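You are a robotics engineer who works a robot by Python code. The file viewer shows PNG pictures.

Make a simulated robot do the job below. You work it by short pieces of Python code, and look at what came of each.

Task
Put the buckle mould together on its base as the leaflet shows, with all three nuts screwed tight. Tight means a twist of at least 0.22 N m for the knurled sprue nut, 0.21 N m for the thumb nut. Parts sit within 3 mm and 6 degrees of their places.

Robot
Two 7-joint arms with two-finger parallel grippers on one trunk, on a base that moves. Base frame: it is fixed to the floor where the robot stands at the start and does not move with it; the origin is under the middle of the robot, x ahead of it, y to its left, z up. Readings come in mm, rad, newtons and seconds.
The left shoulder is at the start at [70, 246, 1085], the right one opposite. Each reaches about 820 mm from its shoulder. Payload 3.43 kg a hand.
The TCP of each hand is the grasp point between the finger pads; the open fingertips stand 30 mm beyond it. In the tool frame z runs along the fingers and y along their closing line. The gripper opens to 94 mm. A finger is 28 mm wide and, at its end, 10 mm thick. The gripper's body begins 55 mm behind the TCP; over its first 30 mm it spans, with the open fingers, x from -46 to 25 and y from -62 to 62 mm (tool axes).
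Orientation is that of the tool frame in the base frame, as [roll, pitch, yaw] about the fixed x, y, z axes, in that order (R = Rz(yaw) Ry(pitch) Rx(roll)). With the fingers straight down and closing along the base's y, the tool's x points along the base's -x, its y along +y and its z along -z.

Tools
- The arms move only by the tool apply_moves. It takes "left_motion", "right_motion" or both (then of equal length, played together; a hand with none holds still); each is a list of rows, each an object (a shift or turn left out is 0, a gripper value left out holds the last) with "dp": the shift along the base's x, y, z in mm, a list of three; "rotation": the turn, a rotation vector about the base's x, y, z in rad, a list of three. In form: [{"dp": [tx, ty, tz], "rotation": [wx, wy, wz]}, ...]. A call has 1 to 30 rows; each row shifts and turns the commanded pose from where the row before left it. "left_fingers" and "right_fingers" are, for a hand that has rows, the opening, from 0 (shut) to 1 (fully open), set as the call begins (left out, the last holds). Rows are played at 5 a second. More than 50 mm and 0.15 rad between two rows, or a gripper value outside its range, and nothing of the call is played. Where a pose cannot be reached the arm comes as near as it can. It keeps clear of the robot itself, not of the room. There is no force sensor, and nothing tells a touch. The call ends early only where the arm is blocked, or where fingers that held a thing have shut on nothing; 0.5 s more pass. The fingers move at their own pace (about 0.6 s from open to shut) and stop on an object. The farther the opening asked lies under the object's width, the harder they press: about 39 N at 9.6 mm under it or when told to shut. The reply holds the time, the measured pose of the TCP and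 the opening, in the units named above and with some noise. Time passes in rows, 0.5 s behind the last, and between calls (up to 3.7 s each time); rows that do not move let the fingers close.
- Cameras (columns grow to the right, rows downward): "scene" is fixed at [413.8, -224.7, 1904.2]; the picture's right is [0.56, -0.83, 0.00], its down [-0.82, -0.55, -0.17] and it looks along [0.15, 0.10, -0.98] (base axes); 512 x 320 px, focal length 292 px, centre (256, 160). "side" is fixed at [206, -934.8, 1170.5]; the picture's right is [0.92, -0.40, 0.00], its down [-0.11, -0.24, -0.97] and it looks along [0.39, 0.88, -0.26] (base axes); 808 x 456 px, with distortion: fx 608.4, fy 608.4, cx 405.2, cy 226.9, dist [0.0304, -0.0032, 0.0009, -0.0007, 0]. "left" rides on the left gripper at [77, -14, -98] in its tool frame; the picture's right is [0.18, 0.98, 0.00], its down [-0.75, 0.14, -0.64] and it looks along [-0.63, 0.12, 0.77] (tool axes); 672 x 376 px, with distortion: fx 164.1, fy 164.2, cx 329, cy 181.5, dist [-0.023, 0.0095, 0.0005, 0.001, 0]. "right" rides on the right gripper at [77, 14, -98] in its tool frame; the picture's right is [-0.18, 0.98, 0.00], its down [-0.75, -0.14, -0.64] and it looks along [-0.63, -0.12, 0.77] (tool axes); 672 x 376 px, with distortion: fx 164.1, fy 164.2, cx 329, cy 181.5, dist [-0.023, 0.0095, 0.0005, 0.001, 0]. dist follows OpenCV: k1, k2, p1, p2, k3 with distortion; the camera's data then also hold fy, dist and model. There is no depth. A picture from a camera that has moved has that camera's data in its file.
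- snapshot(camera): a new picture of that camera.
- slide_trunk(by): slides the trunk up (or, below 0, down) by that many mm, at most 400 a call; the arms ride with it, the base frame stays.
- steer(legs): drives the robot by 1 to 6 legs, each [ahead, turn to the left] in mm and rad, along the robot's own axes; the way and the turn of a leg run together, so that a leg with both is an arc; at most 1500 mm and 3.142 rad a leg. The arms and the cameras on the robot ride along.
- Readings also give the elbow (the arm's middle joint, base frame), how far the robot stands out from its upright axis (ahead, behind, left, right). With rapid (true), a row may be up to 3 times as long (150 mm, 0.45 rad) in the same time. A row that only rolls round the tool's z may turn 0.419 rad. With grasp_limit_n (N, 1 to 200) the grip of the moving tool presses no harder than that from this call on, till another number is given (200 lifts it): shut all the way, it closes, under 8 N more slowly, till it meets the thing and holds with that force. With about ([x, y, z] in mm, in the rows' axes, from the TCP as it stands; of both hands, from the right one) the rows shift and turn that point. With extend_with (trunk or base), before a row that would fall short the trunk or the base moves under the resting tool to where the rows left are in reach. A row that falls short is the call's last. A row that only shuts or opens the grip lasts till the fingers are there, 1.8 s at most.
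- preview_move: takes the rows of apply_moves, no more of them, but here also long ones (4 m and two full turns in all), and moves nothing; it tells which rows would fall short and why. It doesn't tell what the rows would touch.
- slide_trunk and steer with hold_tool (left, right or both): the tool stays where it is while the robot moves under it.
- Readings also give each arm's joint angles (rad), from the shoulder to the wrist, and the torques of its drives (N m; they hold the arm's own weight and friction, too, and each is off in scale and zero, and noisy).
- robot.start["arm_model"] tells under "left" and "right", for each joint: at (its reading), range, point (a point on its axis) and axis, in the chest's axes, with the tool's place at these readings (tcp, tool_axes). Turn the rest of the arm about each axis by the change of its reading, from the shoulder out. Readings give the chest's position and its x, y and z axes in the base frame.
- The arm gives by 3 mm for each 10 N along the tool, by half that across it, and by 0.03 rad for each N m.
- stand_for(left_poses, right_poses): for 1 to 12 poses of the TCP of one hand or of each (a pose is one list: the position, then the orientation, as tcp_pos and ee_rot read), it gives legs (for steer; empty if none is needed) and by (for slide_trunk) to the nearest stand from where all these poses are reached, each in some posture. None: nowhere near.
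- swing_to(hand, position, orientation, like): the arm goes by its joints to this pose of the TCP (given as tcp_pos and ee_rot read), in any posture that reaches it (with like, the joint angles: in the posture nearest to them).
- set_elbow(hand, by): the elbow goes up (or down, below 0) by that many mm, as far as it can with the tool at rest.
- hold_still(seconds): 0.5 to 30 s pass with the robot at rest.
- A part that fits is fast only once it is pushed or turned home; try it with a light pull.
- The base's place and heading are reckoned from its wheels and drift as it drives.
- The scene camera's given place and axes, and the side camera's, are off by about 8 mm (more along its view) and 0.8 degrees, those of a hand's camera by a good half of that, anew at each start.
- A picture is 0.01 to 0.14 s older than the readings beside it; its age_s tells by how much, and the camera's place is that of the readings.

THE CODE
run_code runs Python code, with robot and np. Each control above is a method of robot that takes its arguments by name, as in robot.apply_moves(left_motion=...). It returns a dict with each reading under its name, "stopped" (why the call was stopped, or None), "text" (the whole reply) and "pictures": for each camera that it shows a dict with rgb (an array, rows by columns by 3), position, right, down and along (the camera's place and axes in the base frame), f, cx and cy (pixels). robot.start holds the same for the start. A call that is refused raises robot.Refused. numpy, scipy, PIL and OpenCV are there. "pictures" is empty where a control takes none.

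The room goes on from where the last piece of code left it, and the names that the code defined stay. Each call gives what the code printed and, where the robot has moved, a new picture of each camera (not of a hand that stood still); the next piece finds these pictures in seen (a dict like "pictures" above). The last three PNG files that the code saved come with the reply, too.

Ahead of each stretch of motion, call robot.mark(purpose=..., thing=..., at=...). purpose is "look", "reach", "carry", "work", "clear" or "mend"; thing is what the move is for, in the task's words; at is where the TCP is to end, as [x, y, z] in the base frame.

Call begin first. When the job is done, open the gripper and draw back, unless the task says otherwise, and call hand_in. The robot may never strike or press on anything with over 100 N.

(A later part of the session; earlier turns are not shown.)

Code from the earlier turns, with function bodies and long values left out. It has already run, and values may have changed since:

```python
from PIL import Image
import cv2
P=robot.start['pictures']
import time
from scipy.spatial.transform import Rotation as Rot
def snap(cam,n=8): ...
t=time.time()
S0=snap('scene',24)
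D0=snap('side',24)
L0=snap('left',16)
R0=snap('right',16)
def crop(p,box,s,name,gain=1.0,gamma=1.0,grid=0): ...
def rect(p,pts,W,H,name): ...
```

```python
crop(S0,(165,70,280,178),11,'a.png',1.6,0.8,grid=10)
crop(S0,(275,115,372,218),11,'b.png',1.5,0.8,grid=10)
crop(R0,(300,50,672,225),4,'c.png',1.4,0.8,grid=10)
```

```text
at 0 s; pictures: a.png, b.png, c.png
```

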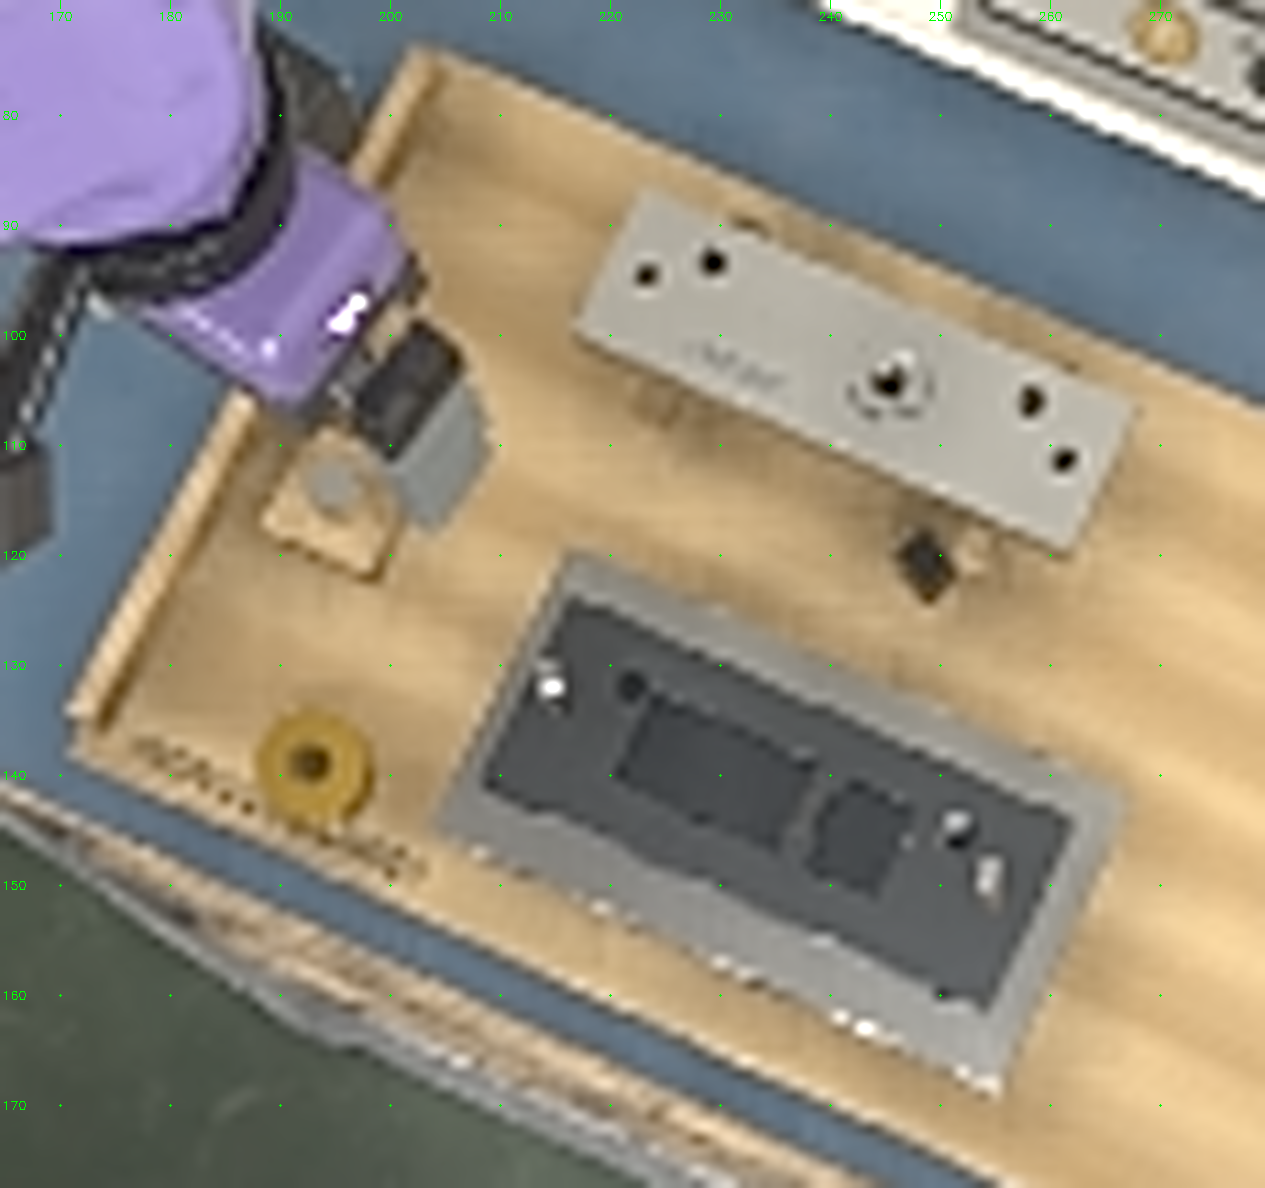

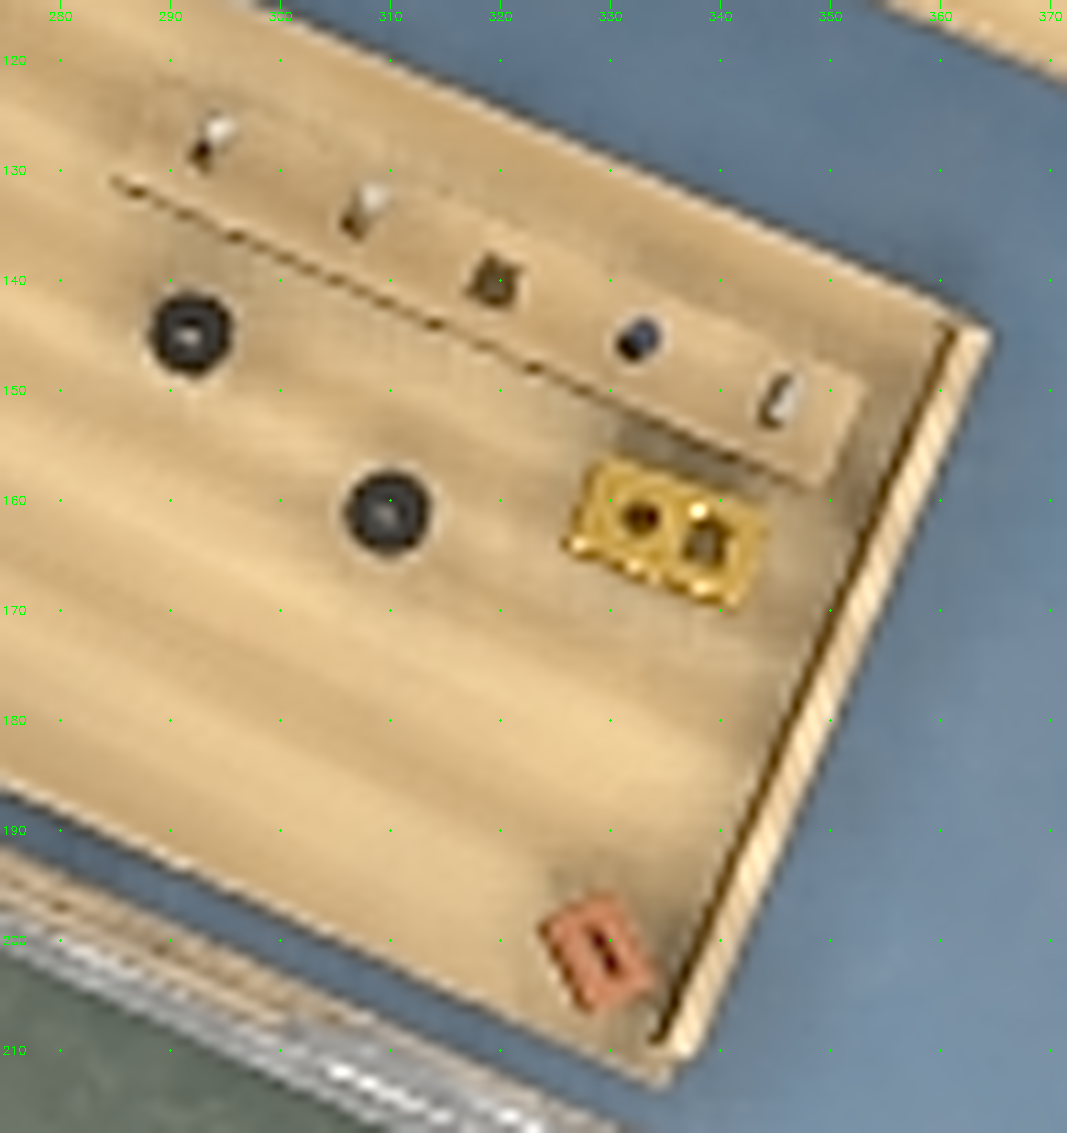

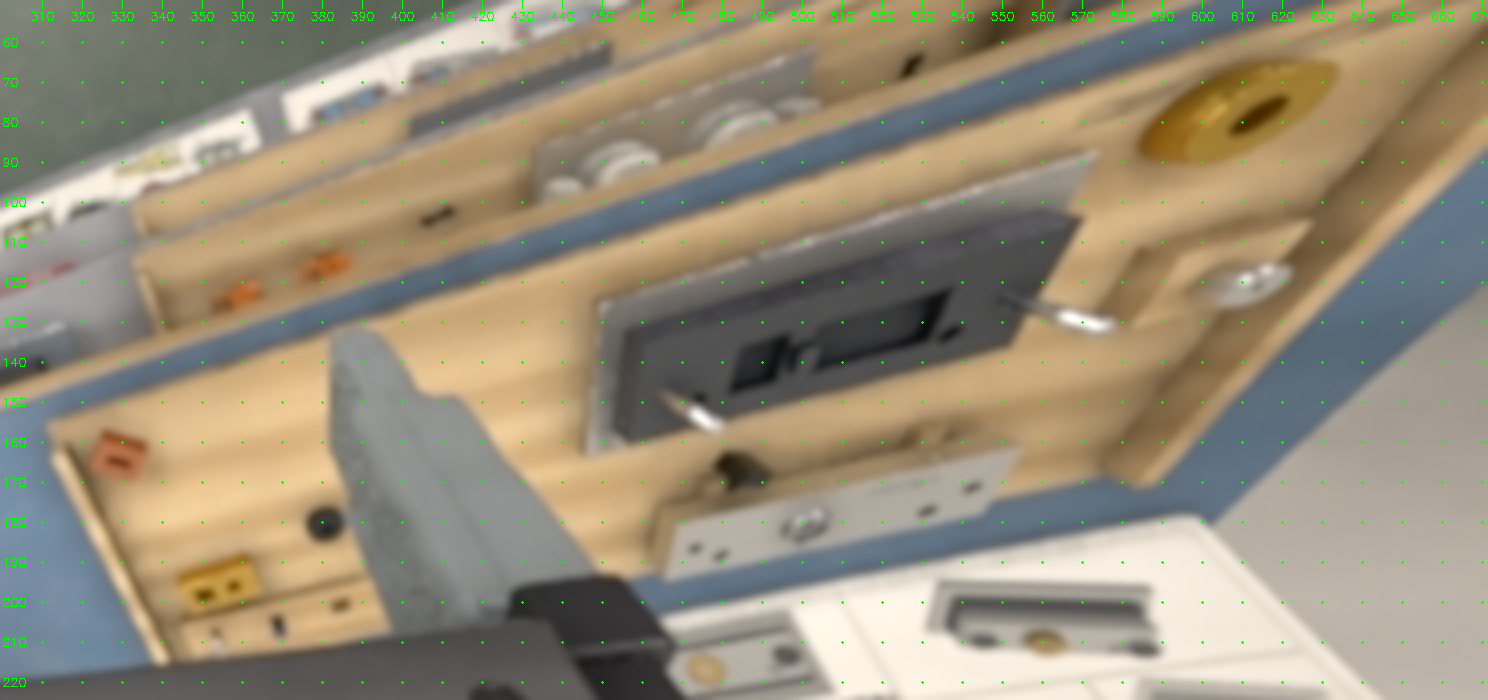

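```python
from scipy.optimize import least_squares
np.set_printoptions(precision=2,suppress=True,linewidth=160)
CAL={k:np.zeros(6) for k in ['scene','side','left','right']}
PP={k:np.array([-0.5,-0.5]) for k in CAL}
for p,k in [(S0,'scene'),(D0,'side'),(L0,'left'),(R0,'right')]: p['cam']=k
def nomR(p):
    if '_R' not in p:
        R=np.stack([p['right'],p['down'],p['along']],1); U,_,Vt=np.linalg.svd(R); p['_R']=U@Vt
    return p['_R']
def campose(p,c=None):
    c=CAL[p['cam']] if c is None else c
    R=nomR(p)
    Rn=R@cv2.Rodrigues(np.array(c[3:6],float))[0]; t=np.array(p['position'])+R@c[:3]
    return Rn,t
def distort(p,x,y):
    d=p.get('dist')
    if d is None: return x,y
    k1,k2,p1,p2,k3=d; r2=x*x+y*y; f=1+k1*r2+k2*r2**2+k3*r2**3
    return x*f+2*p1*x*y+p2*(r2+2*x*x), y*f+p1*(r2+2*y*y)+2*p2*x*y
def projc(p,Xc):
    x,y=distort(p,Xc[...,0]/Xc[...,2],Xc[...,1]/Xc[...,2])
    o=PP[p['cam']]
    return np.stack([p['f']*x+p['cx']+o[0],p.get('fy',p['f'])*y+p['cy']+o[1]],-1)
def proj(p,X,c=None):
    R,t=campose(p,c); return projc(p,(np.asarray(X,float)-t)@R)
def rayc(p,uv):
    uv=np.asarray(uv,float); o=PP[p['cam']]
    xd=(uv[...,0]-p['cx']-o[0])/p['f']; yd=(uv[...,1]-p['cy']-o[1])/p.get('fy',p['f']); x,y=xd.copy(),yd.copy()
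    for i in range(30):
        a,b=distort(p,x,y); x=x+(xd-a)*0.8; y=y+(yd-b)*0.8
    return np.stack([x,y,np.ones_like(x)],-1)
def onz(p,uv,z):
    R,t=campose(p); d=rayc(p,uv)@R.T
    return t+d*((z-t[2])/d[...,2])[...,None]
CR={'sA':(D0,275,205,6.5),'sB':(D0,470,245,6),'l':(L0,170,25,6),'cA':(S0,165,70,11),'cB':(S0,275,115,11),'r':(R0,300,50,4)}
raw={
'bp_NL':dict(sA=(312,312),l=(846,188),cA=(437,822),r=(1098,152)),
'bp_NR':dict(sA=(710,540),l=(108,176),cA=(998,1095),r=(598,303)),
'bp_FR':dict(sA=(1088,455),l=(272,565),cA=(1130,795),r=(588,455)),
'bp_FL':dict(l=(860,570),cA=(570,545)),
'bl_NL':dict(sA=(398,238),l=(800,282),cA=(482,785),r=(1085,218)),
'bl_NR':dict(sA=(752,428),l=(155,277),cA=(985,1010),r=(632,338)),
'bl_FR':dict(sA=(992,372),l=(258,527),cA=(1075,822),r=(622,440)),
'bl_FL':dict(sA=(617,200),l=(815,528),cA=(572,597),r=(1010,346)),
'stL':dict(sA=(531,80),l=(735,452),r=(1105,325)),
'stR':dict(sA=(845,217),l=(180,440),r=(718,425)),
'dhL':dict(sA=(610,238),l=(704,463),cA=(631,686),r=(950,334)),
'dhR':dict(l=(330,459),cA=(957,833)),
'sn':dict(sA=(252,244),l=(994,207),cA=(312,763),r=(1259,115)),
'bush':dict(sA=(468,128),l=(1081,536),r=(1258,277),cA=(333,485)),
'tp_NL':dict(sA=(788,132),l=(937,749),cA=(575,328),r=(1022,448)),
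'tp_NR':dict(sA=(1163,290),l=(455,748),cA=(1068,553),r=(675,513)),
'tp_FR':dict(sA=(1322,255),cA=(1136,405),r=(664,580)),
'tp_FL':dict(cA=(645,185),r=(978,515)),
'tp_sL':dict(sA=(891,129),l=(898,813),cA=(647,274),r=(972,487)),
'tp_dL':dict(sA=(963,134),l=(854,841),cA=(713,262),r=(927,511)),
'tp_dR':dict(sA=(1209,232),cA=(1031,401),r=(721,556)),
'tp_sR':dict(sA=(1211,255),cA=(1064,460),r=(695,549)),
'tr_NL':dict(sA=(48,255),l=(1285,84),cA=(66,752)),
'tr_NR':dict(sB=(330,925),cB=(662,1088),r=(47,425)),
'tn1':dict(sB=(125,239),cB=(191,334),l=(66,640)),
'tn2':dict(sB=(274,373),cB=(389,513),r=(325,525)),
'y_round':dict(sB=(626,449),cB=(641,517),r=(234,586)),
'y_sq':dict(sB=(716,487),cB=(705,541),r=(205,594)),
'red':dict(sB=(303,691),cB=(603,952),r=(119,461)),
'racksq':dict(sB=(545,316),cB=(494,283),r=(340,605)),
'blue':dict(sB=(716,320),cB=(645,335)),
'd1':dict(sB=(248,78),cB=(219,128)),
'd2':dict(sB=(401,133),cB=(374,195)),
'blade':dict(sB=(900,397),cB=(787,398)),
'sq':dict(sA=(1002,266),cA=(925,560)),
'lipNR':dict(sB=(358,772),cB=(680,1054)),
'lipFR':dict(sB=(1243,452),cB=(975,330)),
}
OBS=[]
for n,d in raw.items():
    for k,(X,Y) in d.items():
        p,x0,y0,s=CR[k]; OBS.append((n,p,np.array([x0+X/s-.5,y0+Y/s-.5])))
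def tri(obs):
    A=np.zeros((3,3));b=np.zeros(3)
    for p,uv in obs:
        R,t=campose(p); d=R@rayc(p,uv); d/=np.linalg.norm(d); M=np.eye(3)-np.outer(d,d); A+=M;b+=M@t
    return np.linalg.solve(A,b)
names=list(raw); PT={n:tri([(p,uv) for m,p,uv in OBS if m==n]) for n in names}
cams=list(CAL)
SIG={'scene':np.array([6,6,10,.01,.01,.01]),'side':np.array([6,6,10,.01,.01,.01]),'left':np.array([3,3,4,.006,.006,.006]),'right':np.array([3,3,4,.006,.006,.006])}
def res(x):
    C={k:x[6*i:6*i+6] for i,k in enumerate(cams)}; X=x[24:].reshape(-1,3)
    r=[(proj(p,X[names.index(n)],C[p['cam']])-uv)/0.5 for n,p,uv in OBS]
    return np.concatenate(r+[C[k]/SIG[k] for k in cams])
x0=np.concatenate([np.zeros(24)]+[PT[n] for n in names])
s=least_squares(res,x0,loss='soft_l1',x_scale='jac')
for i,k in enumerate(cams): CAL[k]=s.x[6*i:6*i+6]; print(k,CAL[k][:3],np.degrees(CAL[k][3:]))
for i,n in enumerate(names):
    PT[n]=s.x[24+3*i:27+3*i]; print(n,PT[n],[ (p['cam'],np.round(proj(p,PT[n])-uv,1).tolist()) for m,p,uv in OBS if m==n])
for i in range(4):
    p=robot.snapshot(camera='right')['pictures']['right']; print(p['position'],p['along']*1000,p['right']*1000)
```

```text
scene [0.94 2.92 8.39] [-0.72  0.02 -0.35]
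side [  4.77   2.38 -10.9 ] [ 0.07  0.32 -0.27]
left [ 0.82 -0.73 -3.42] [0.04 0.04 0.49]
right [1.47 1.23 0.83] [-0.05 -0.4  -0.04]
bp_NL [494.74  59.12 842.85] [('side', [-0.1, -0.4]), ('left', [-0.1, 0.5]), ('scene', [-0.9, 0.6]), ('right', [-0.3, -0.4])]
bp_NR [ 528.05 -149.49  843.43] [('side', [-0.0, 0.1]), ('left', [-0.1, 0.2]), ('scene', [0.1, -0.1]), ('right', [0.2, -0.2])]
bp_FR [ 635.94 -130.26  843.53] [('side', [-0.2, -0.3]), ('left', [0.5, -0.2]), ('scene', [0.2, 0.2]), ('right', [-0.7, 0.4])]
bp_FL [602.13  76.29 844.65] [('left', [-0.0, -0.1]), ('scene', [0.0, -0.2])]
bl_NL [516.92  49.68 863.45] [('side', [-0.0, -0.1]), ('left', [-0.2, 0.1]), ('scene', [-0.3, -0.7]), ('right', [-0.1, -0.4])]
bl_NR [ 546.42 -131.89  862.1 ] [('side', [0.3, 0.4]), ('left', [-0.0, -0.5]), ('scene', [0.1, 0.0]), ('right', [2.7, 1.0])]
bl_FR [ 614.5  -120.77  863.5 ] [('side', [0.1, 0.6]), ('left', [-0.1, -0.3]), ('scene', [-0.0, -0.1]), ('right', [1.6, 0.9])]
bl_FL [584.38  60.47 864.02] [('side', [-0.3, -0.1]), ('left', [-0.1, 0.1]), ('scene', [-0.1, -0.2]), ('right', [-0.2, -0.1])]
stL [553.07  40.23 906.01] [('side', [0.2, 0.3]), ('left', [0.1, -0.5]), ('right', [0.2, 0.9])]
stR [ 577.66 -110.6   905.03] [('side', [-0.9, 0.2]), ('left', [-0.1, 0.5]), ('right', [-0.0, 0.1])]
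dhL [569.76  24.8  864.66] [('side', [0.2, -0.3]), ('left', [0.2, -0.1]), ('scene', [0.2, 0.2]), ('right', [-0.1, -0.2])]
dhR [588.53 -91.5  865.59] [('left', [0.0, 0.1]), ('scene', [-0.1, 0.2])]
sn [490.46 101.87 850.63] [('side', [0.1, -0.1]), ('left', [0.1, -0.0]), ('scene', [-0.1, 0.1]), ('right', [-0.1, -0.1])]
bush [569.97 147.53 865.18] [('side', [-0.1, -0.1]), ('left', [0.3, -0.5]), ('right', [-0.1, 1.9]), ('scene', [-0.1, 0.1])]
tp_NL [660.51 113.52 862.41] [('side', [0.2, 0.2]), ('left', [-0.3, 0.6]), ('scene', [-0.1, 0.1]), ('right', [0.2, -0.6])]
tp_NR [689.88 -68.48 861.15] [('side', [-0.1, 0.1]), ('left', [0.1, -0.2]), ('scene', [0.2, 0.0]), ('right', [0.1, 2.4])]
tp_FR [744.84 -58.43 861.98] [('side', [0.1, -0.1]), ('scene', [0.1, 0.1]), ('right', [0.1, -0.3])]
tp_FL [716.76 122.4  862.72] [('scene', [0.3, -0.1]), ('right', [0.1, -0.1])]
tp_sL [689.76 103.48 863.18] [('side', [0.0, 0.0]), ('left', [0.1, 0.1]), ('scene', [0.0, 0.2]), ('right', [0.0, -0.0])]
tp_dL [706.13  87.39 863.68] [('side', [-0.0, 0.1]), ('left', [-0.1, 0.2]), ('scene', [0.1, 0.1]), ('right', [0.1, -0.1])]
tp_dR [726.45 -27.96 862.42] [('side', [0.0, -0.1]), ('scene', [0.0, -0.1]), ('right', [-0.1, -0.2])]
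tp_sR [715.51 -48.74 862.79] [('side', [0.0, -0.1]), ('scene', [0.0, -0.1]), ('right', [-0.1, -0.2])]
tr_NL [448.91 178.5  830.82] [('side', [-0.1, -0.0]), ('left', [0.1, 0.0]), ('scene', [0.2, 0.1])]
tr_NR [ 556.71 -474.07  828.58] [('side', [-0.0, -0.0]), ('scene', [0.0, -0.1]), ('right', [-0.1, -0.1])]
tn1 [ 676.38 -211.11  848.35] [('side', [-0.0, -0.0]), ('scene', [0.2, 0.0]), ('left', [0.0, -0.0])]
tn2 [ 662.28 -297.95  847.64] [('side', [-0.1, 0.1]), ('scene', [0.1, 0.1]), ('right', [0.1, 0.4])]
y_round [ 707.13 -365.98  849.15] [('side', [0.1, -0.1]), ('scene', [-0.2, -0.1]), ('right', [-0.1, -0.2])]
y_sq [ 712.68 -388.24  848.52] [('side', [0.0, -0.0]), ('scene', [-0.0, -0.1]), ('right', [-0.1, -0.1])]
red [ 579.79 -430.47  848.22] [('side', [0.1, -0.1]), ('scene', [-0.2, -0.1]), ('right', [-0.2, -0.2])]
racksq [ 749.15 -284.82  843.59] [('side', [0.0, -0.1]), ('scene', [-0.0, -0.1]), ('right', [-0.1, -0.3])]
blue [ 756.9  -334.63  859.62] [('side', [-0.0, 0.0]), ('scene', [0.0, -0.0])]
d1 [ 731.82 -180.59  874.66] [('side', [0.1, -0.0]), ('scene', [-0.2, 0.1])]
d2 [ 741.11 -234.79  875.3 ] [('side', [0.1, -0.0]), ('scene', [-0.2, 0.1])]
blade [ 765.11 -384.27  858.8 ] [('side', [0.0, -0.0]), ('scene', [-0.0, 0.0])]
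sq [661.56 -29.8  860.5 ] [('side', [-0.1, 0.0]), ('scene', [0.2, -0.1])]
lipNR [ 565.43 -467.73  853.18] [('side', [-0.0, 0.0]), ('scene', [0.0, -0.0])]
lipFR [ 822.03 -425.06  852.84] [('side', [-0.0, 0.0]), ('scene', [0.0, -0.0])]
[ 342.1 -386.  1201. ] [ 630.9 -118.1 -766.8] [184.4 982.8   0.4]
[ 342.1 -386.  1201. ] [ 630.9 -118.1 -766.8] [184.4 982.8   0.4]
[ 342.1 -386.  1201. ] [ 630.9 -118.1 -766.8] [184.4 982.8   0.4]
[ 342.1 -386.  1201. ] [ 630.9 -118.1 -766.8] [184.4 982.8   0.4]
at 0 s; pictures: none, as the robot has not moved
```

```python
crop(S0,(60,110,420,320),4,'a.png',1.8,0.8,grid=20)
crop(D0,(250,0,450,190),6,'b.png',1.8,0.8,grid=10)
def ortho(p,z,x0,x1,y0,y1,s,name=None,gain=1.4,gamma=0.8,grid=20):
    xs=np.arange(x1,x0,-1/s); ys=np.arange(y1,y0,-1/s)
    X,Y=np.meshgrid(xs,ys,indexing='ij'); uv=proj(p,np.stack([X,Y,np.full_like(X,z)],-1)).astype(np.float32)
    src=p['f32'] if 'f32' in p else p['rgb'].astype(np.float32)
    a=cv2.remap(src,uv[...,0],uv[...,1],cv2.INTER_CUBIC)
    a=np.ascontiguousarray((255*np.clip(a*gain/255,0,1)**gamma).astype(np.uint8))
    if grid:
        for x in range(int(x0//grid+1)*grid,int(x1),grid):
            cv2.putText(a,str(x),(2,int((x1-x)*s)+4),0,0.4,(0,255,0),1)
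            for y in range(int(y0//grid+1)*grid,int(y1),grid):
                cv2.circle(a,(int(round((y1-y)*s)),int(round((x1-x)*s))),1,(0,255,0),-1)
        for y in range(int(y0//grid+1)*grid,int(y1),grid): cv2.putText(a,str(y),(int((y1-y)*s)-14,12),0,0.4,(0,255,0),1)
    if name: Image.fromarray(a).save(name)
    return a
ortho(S0,848,380,900,-520,250,1.8,'c.png',grid=40)
for z in [150,250,350]: print(z,onz(S0,[[192,201],[221,217],[228,256],[206,286],[160,207]],z))
print('cart top',onz(S0,[[145,132],[392,245]],820))
print('leaflet',[tri([(S0,a),(D0,b)]) for a,b in [((194,50.5),(410.5,214.5)),((291.5,92),(542,263)),((321.5,16),(610,110.5))]])
print(robot.stand_for(right_poses=[[765,-384,900,np.pi,0,np.pi+.16],[732,-181,930,np.pi,0,np.pi+.16],[565,-35,900,np.pi,0,np.pi+.16],[570,25,900,np.pi,0,np.pi+.16]],left_poses=[[703,27,880,np.pi,0,np.pi+.16+1.57],[490,102,870,np.pi,0,np.pi]]))
```

```text
150 [[ 235.98  104.04  150.  ]
 [ 256.2   -91.31  150.  ]
 [  99.26 -251.17  150.  ]
 [-103.74 -241.7   150.  ]
 [ 102.07  239.34  150.  ]]
250 [[ 246.13   85.11  250.  ]
 [ 265.19  -99.04  250.  ]
 [ 117.24 -249.75  250.  ]
 [ -74.12 -240.81  250.  ]
 [ 119.89  212.66  250.  ]]
350 [[ 256.28   66.19  350.  ]
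 [ 274.19 -106.77  350.  ]
 [ 135.23 -248.32  350.  ]
 [ -44.51 -239.93  350.  ]
 [ 137.71  185.99  350.  ]]
cart top [[ 413.21  276.89  820.  ]
 [ 577.6  -703.08  820.  ]]
leaflet [array([784.9 , 317.07, 824.88]), array([857.13, -95.56, 822.84]), array([1003.51,  -70.8 , 1087.62])]
{'stopped': None, 'text': 'legs: [[0.0, -0.464], [167.7, 0.0], [0.0, 0.464]]\nby: 0.0', 'legs': [[0.0, -0.464], [167.7, 0.0], [0.0, 0.464]], 'by': 0.0, 'pictures': {}}
at 0 s; pictures: scene, side, a.png, b.png, c.png
```

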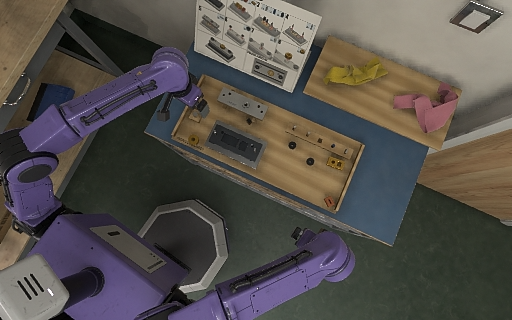

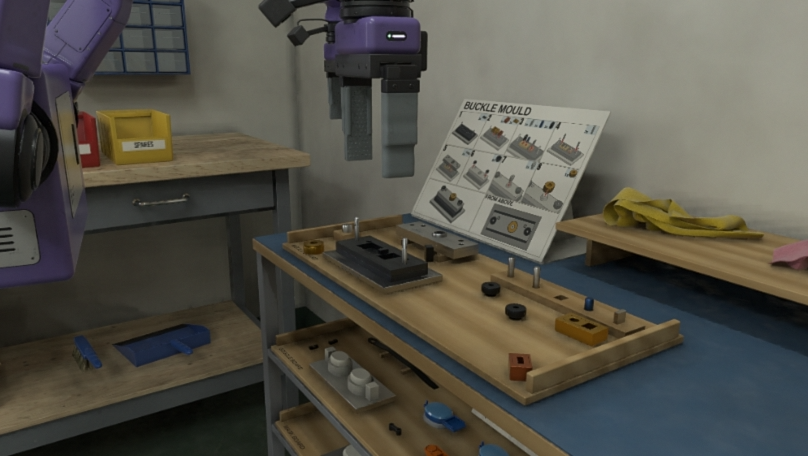

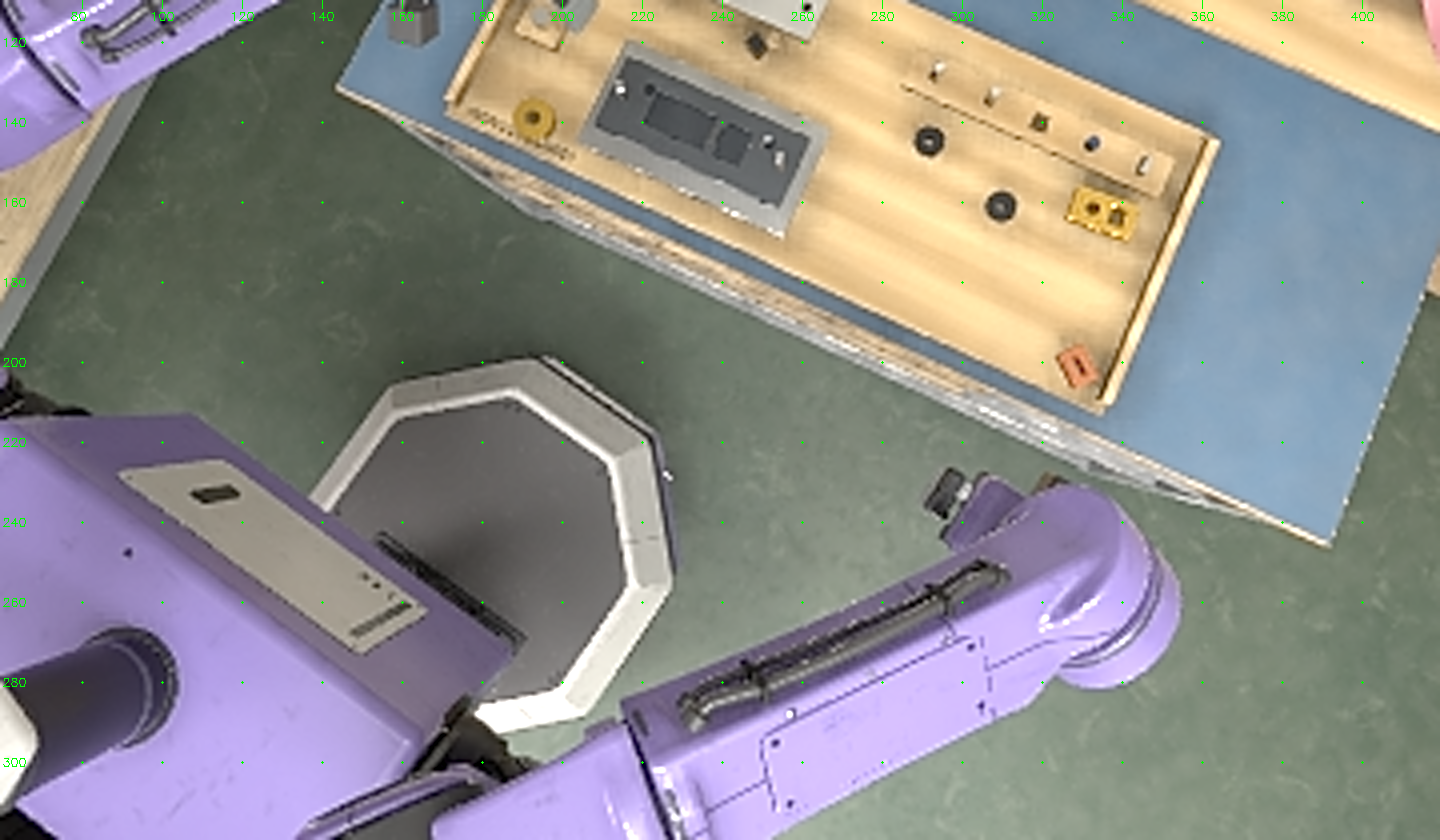

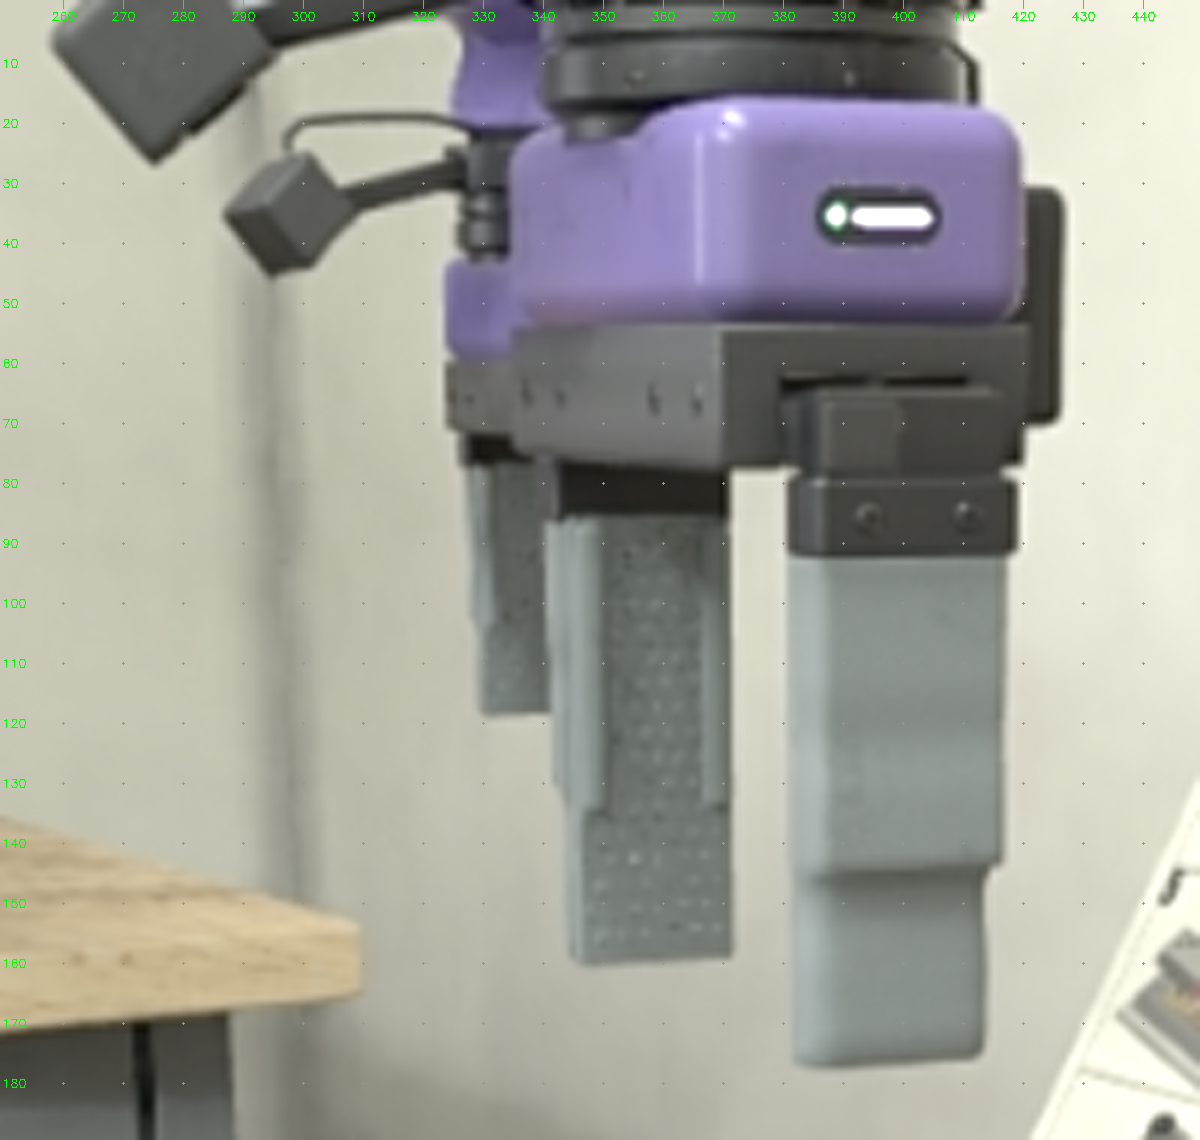

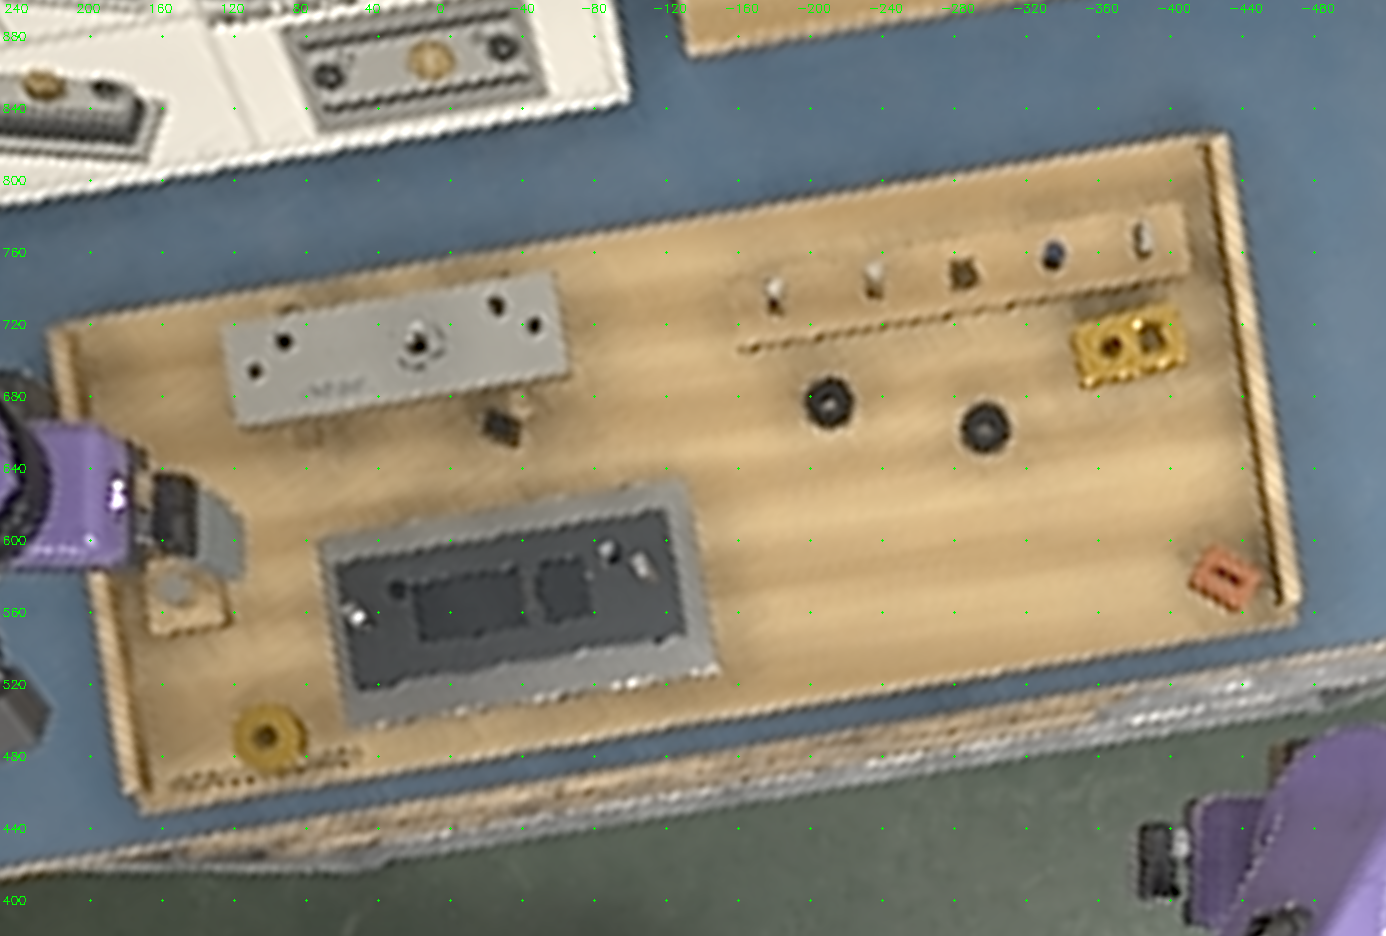

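```python
def eul(e): return Rot.from_euler('xyz',e).as_matrix()
ST=robot.start
CT={}
for h,p in [('left',L0),('right',R0)]:
    Rt=eul(ST[h+'_ee_rot']); tt=np.array(ST[h+'_tcp_pos'])
    print(h,ST[h+'_tcp_pos'],ST[h+'_ee_rot'],Rt.T@(p['position']-tt)); print((Rt.T@nomR(p)).T*1000)
    CT[h]=(Rt.T@nomR(p),Rt.T@(p['position']-tt))
def toolpose(p):
    Rc,tc=CT[p['cam']]; Rt=nomR(p)@Rc.T; return Rt,np.array(p['position'])-Rt@tc
def planeview(p,O,U,V,u0,u1,v0,v1,s,name=None,gain=1.4,gamma=0.8,grid=10):
    us=np.arange(u0,u1,1/s); vs=np.arange(v0,v1,1/s)
    UU,VV=np.meshgrid(us,vs); X=np.array(O)+UU[...,None]*np.array(U)+VV[...,None]*np.array(V)
    uv=proj(p,X).astype(np.float32)
    src=p['f32'] if 'f32' in p else p['rgb'].astype(np.float32)
    a=cv2.remap(src,uv[...,0],uv[...,1],cv2.INTER_CUBIC)
    a=np.ascontiguousarray((255*np.clip(a*gain/255,0,1)**gamma).astype(np.uint8))
    if grid:
        for u in range(int(u0//grid+1)*grid,int(u1),grid):
            cv2.putText(a,str(u),(int((u-u0)*s)-10,12),0,0.4,(0,255,0),1)
            for v in range(int(v0//grid+1)*grid,int(v1),grid): cv2.circle(a,(int(round((u-u0)*s)),int(round((v-v0)*s))),1,(0,255,0),-1)
        for v in range(int(v0//grid+1)*grid,int(v1),grid): cv2.putText(a,str(v),(2,int((v-v0)*s)+4),0,0.4,(0,255,0),1)
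    if name: Image.fromarray(a).save(name)
    return a
for h,p,n in [('left',L0,'a.png'),('right',R0,'b.png')]:
    Rt,tt=toolpose(p); planeview(p,tt+14*Rt[:,0],Rt[:,1],Rt[:,2],-80,80,-65,40,8,n,1.8)
AM=ST['arm_model']
def fk(h,q):
    m=AM[h]; R=np.eye(3); t=np.zeros(3); pts=[];axs=[]
    for i in range(7):
        a=np.array(m['axis'][i]); a=a/np.linalg.norm(a); pt=np.array(m['point'][i])
        pts.append(R@pt+t); axs.append(R@a)
        Ri=cv2.Rodrigues(a*(q[i]-m['at'][i]))[0]; ti=pt-Ri@pt
        t=R@ti+t; R=R@Ri
    return R@np.array(m['tool_axes']).T, R@np.array(m['tcp'])+t, np.array(pts), np.array(axs)
def Rdown(yaw): return eul([np.pi,0,np.pi+np.radians(yaw)])
def ik(h,pos,R,q0,chest):
    lo,hi=np.array(AM[h]['range']).T
    def f(q):
        Rq,tq,_,_=fk(h,q); return np.r_[tq+chest-pos,300*Rot.from_matrix(Rq@R.T).as_rotvec(),0.5*(q-q0)[:6]]
    s=least_squares(f,np.clip(q0,lo+1e-3,hi-1e-3),bounds=(lo,hi)); return s.x,np.abs(s.fun[:6]).max()
ch=np.array([140,0,1085.])
for h,L in [('right',[((710,-377,870),14),((560,-15,900),100),((560,-15,900),189),((580,-430,870),-25),((765,-384,880),9),((732,-181,930),9),((578,-110,920),9)]),('left',[((661,-30,880),-20),((703,27,880),-81),((565,-35,900),-81),((570,147,890),9),((490,102,870),9)])]:
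    q=np.array(ST[h+'_joint angles'])
    for pos,yw in L:
        q,e=ik(h,np.array(pos,float),Rdown(yw),q,ch); print(h,pos,yw,q,round(e,2))
```

```text
left [554.5, 100.6, 1097.1] [-3.141, 0.001, -3.141] [ 76.71 -16.21 -98.77]
[[ 182.99  983.11   -2.67]
 [-754.04  138.6  -642.04]
 [-630.82  119.5   766.67]]
right [418.7, -400.4, 1103.3] [3.141, -0.001, 3.141] [ 76.71  14.41 -97.61]
[[-183.85  982.95    0.01]
 [-753.07 -140.85 -642.69]
 [-631.74 -118.16  766.12]]
right (710, -377, 870) 14 [ 2.22 -0.05 -0.43  1.39  0.76 -1.09 -0.48] 0.0
right (560, -15, 900) 100 [ 2.75 -0.4   0.46  1.87  0.46 -0.87 -1.1 ] 0.0
right (560, -15, 900) 189 [ 2.74 -0.4   0.46  1.87  0.46 -0.87 -2.66] 0.0
right (580, -430, 870) -25 [ 2.5  -0.15 -0.31  2.14 -2.86  0.27 -3.  ] 71.19
right (765, -384, 880) 9 [ 2.2  -0.4  -0.31  1.71 -2.86  0.2  -3.  ] 145.89
right (732, -181, 930) 9 [ 2.58 -0.4   0.1   1.85 -2.86  0.41 -3.  ] 114.36
right (578, -110, 920) 9 [ 2.92 -0.4   0.44  2.21 -2.86  0.45 -3.  ] 62.2
left (661, -30, 880) -20 [ 2.33 -0.4   0.39  1.32  0.27 -1.09  0.51] 0.0
left (703, 27, 880) -81 [ 2.26 -0.31  0.29  1.26  0.26 -1.13 -0.67] 0.0
left (565, -35, 900) -81 [ 2.61 -0.35  0.58  1.72  0.21 -0.93 -0.47] 0.0
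left (570, 147, 890) 9 [ 2.71 -0.14  0.23  2.06  0.23 -0.73  0.58] 0.0
left (490, 102, 870) 9 [ 2.82 -0.2   0.44  2.28  0.21 -0.56  0.71] 0.0
at 0 s; pictures: a.png, b.png
```

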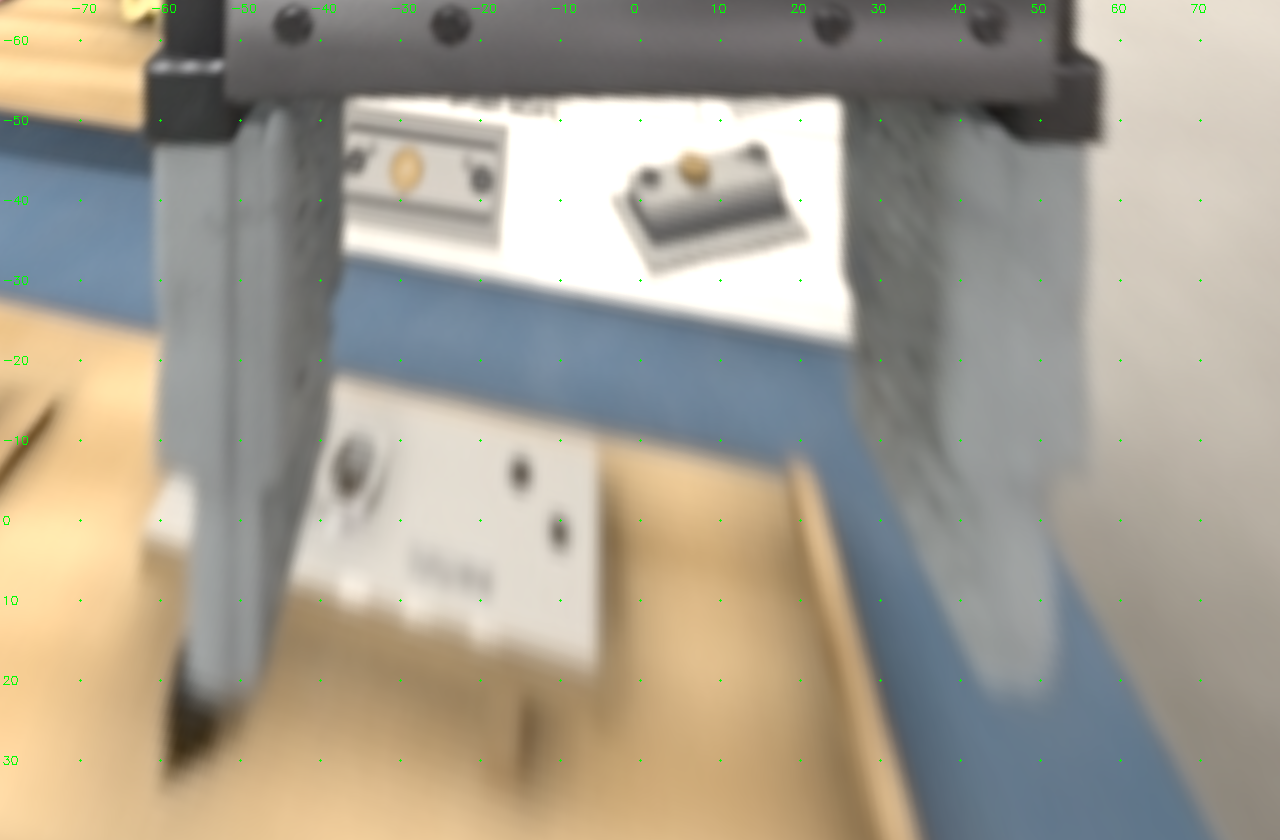

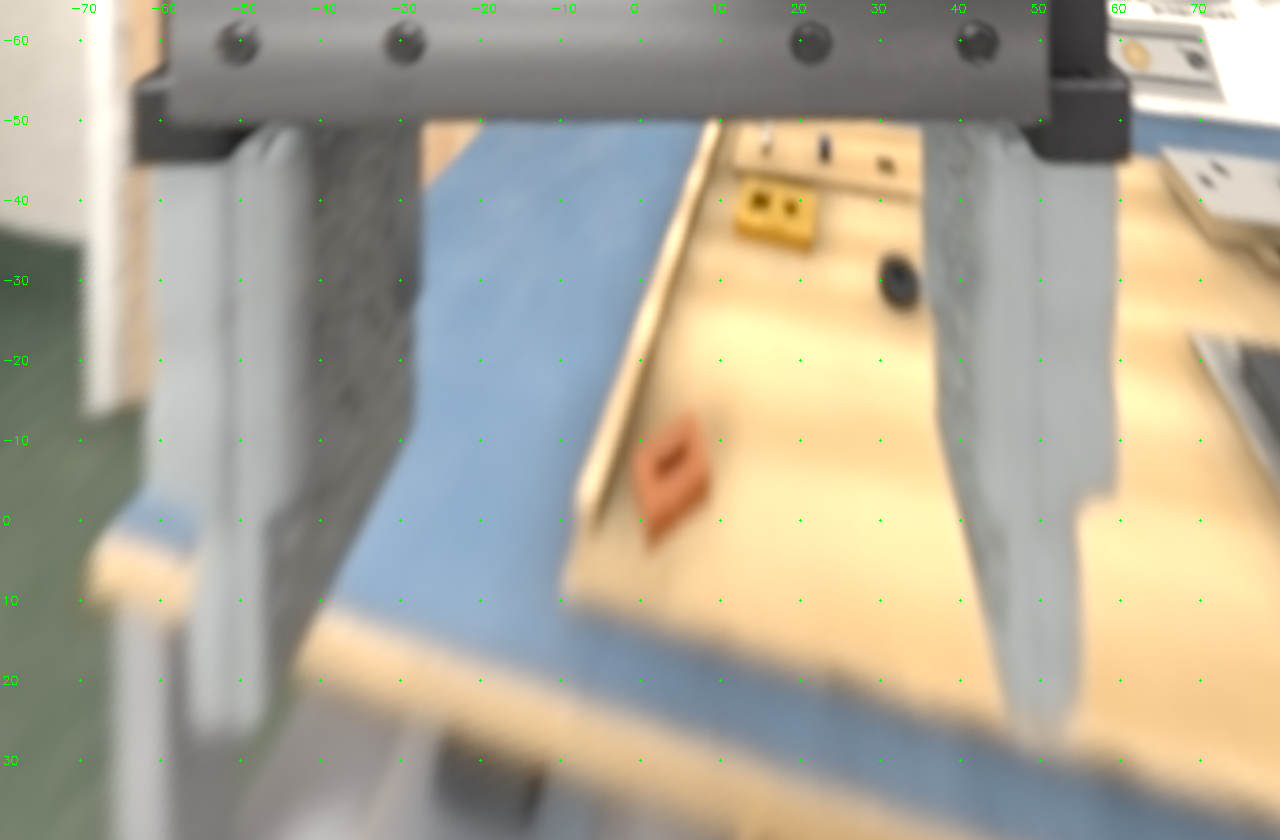

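```python
robot.mark(purpose='reach',thing='yellow insert of the buckle mould',at=[558,-400,1103])
r=robot.steer(legs=[[140,0]])
print(r['text']); print(list(r['pictures']))
LAST=r
def snap(cam,n=4):
    acc=None
    for i in range(n):
        p=robot.snapshot(camera=cam)['pictures'][cam]
        acc=p['rgb'].astype(np.float32) if acc is None else acc+p['rgb']
    q=dict(p); q['f32']=acc/n; q['rgb']=np.clip(acc/n+.5,0,255).astype(np.uint8); q['cam']=cam
    q['read']={k:v for k,v in LAST.items() if k!='pictures'}
    return q
L1=snap('left',6); R1=snap('right',6); D1=snap('side',6)
for p in (L1,R1): print(p['position'],p['along']*1000,p['right']*1000, r['pictures'].get(p['cam'],{}).get('position'))
```

```text
time_s: 1.5
left_tcp_pos: [695.3, 100.5, 1099.8]
left_ee_rot: [-3.141, 0.004, -3.14]
left_width: 94.2
left_joint angles: [2.615, -0.096, 0.323, 1.223, 0.417, -1.662, 0.843]
left_joint torques: [13.5, 4.49, 2.55, -8.38, 0.2, 0.16, -0.12]
left_elbow: [382.8, 209.7, 1319.4]
right_tcp_pos: [559.5, -400.0, 1103.8]
right_ee_rot: [3.141, 0.004, -3.14]
right_width: 94.2
right_joint angles: [2.96, -0.161, -0.569, 1.808, 0.684, -1.513, -0.178]
right_joint torques: [6.59, -2.97, -2.15, -6.91, 0.02, 0.12, -0.07]
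right_elbow: [292.6, -215.5, 1367.7]
trunk travel left (down, up): [-665.0, 175.0]
robot x, y, heading: [144.2, 1.1, 0.002]
stands out: [611.0, 272.0, 309.0, 462.0]
chest position: [141.2, -0.4, 1084.8]
chest axes: [[1.0, 0.0022, 0.0029], [-0.0022, 1.0, 0.0], [-0.0029, 0.0, 1.0]]
[]
[ 618.1   86.  1197.2] [ 633.   119.7 -764.8] [-187.5  982.2   -1.4] None
[ 483.5 -385.7 1200.9] [ 634.  -116.4 -764.5] [182.2 983.3   1.4] None
at 1 s; pictures: scene, right, left, side
```

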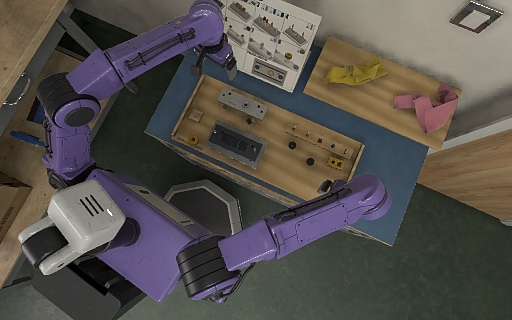

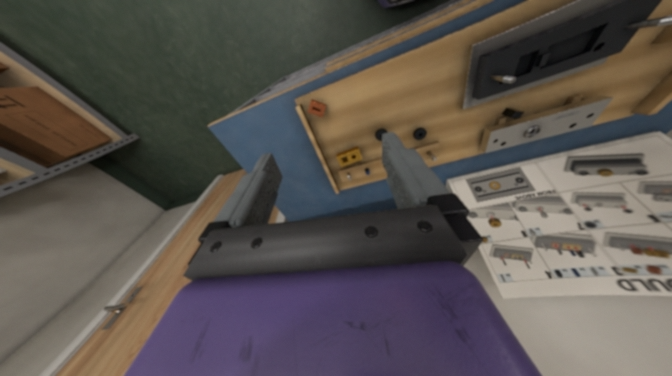

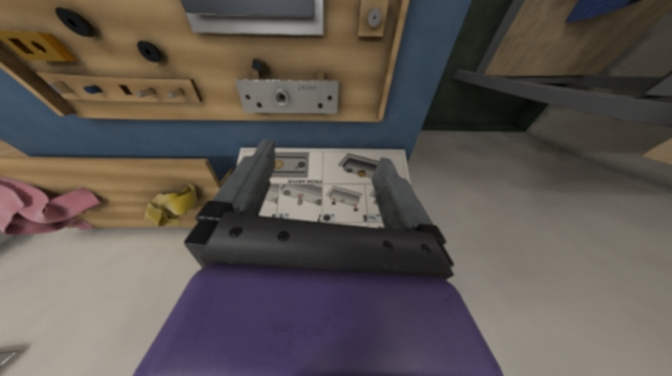

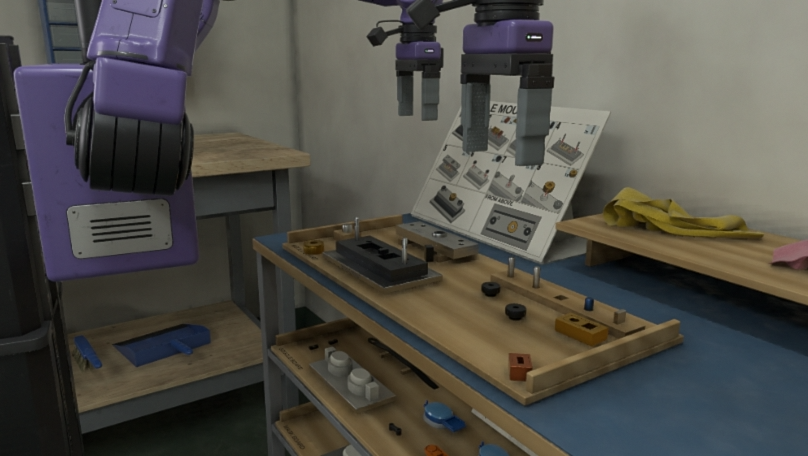

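```python
S1=snap('scene',8)
a=ortho(L1,848.5,640,800,-440,-160,5,None,grid=20); b=ortho(R1,848.5,540,800,-480,-200,5,None)
Image.fromarray(a).save('a.png'); Image.fromarray(b).save('b.png')
a=ortho(L1,862,630,760,-90,150,6,None); b=ortho(L0,863.5,500,630,-160,80,6,None)
Image.fromarray(np.vstack([a,b])).save('c.png')
```

```text
at 1 s; pictures: a.png, b.png, c.png
```

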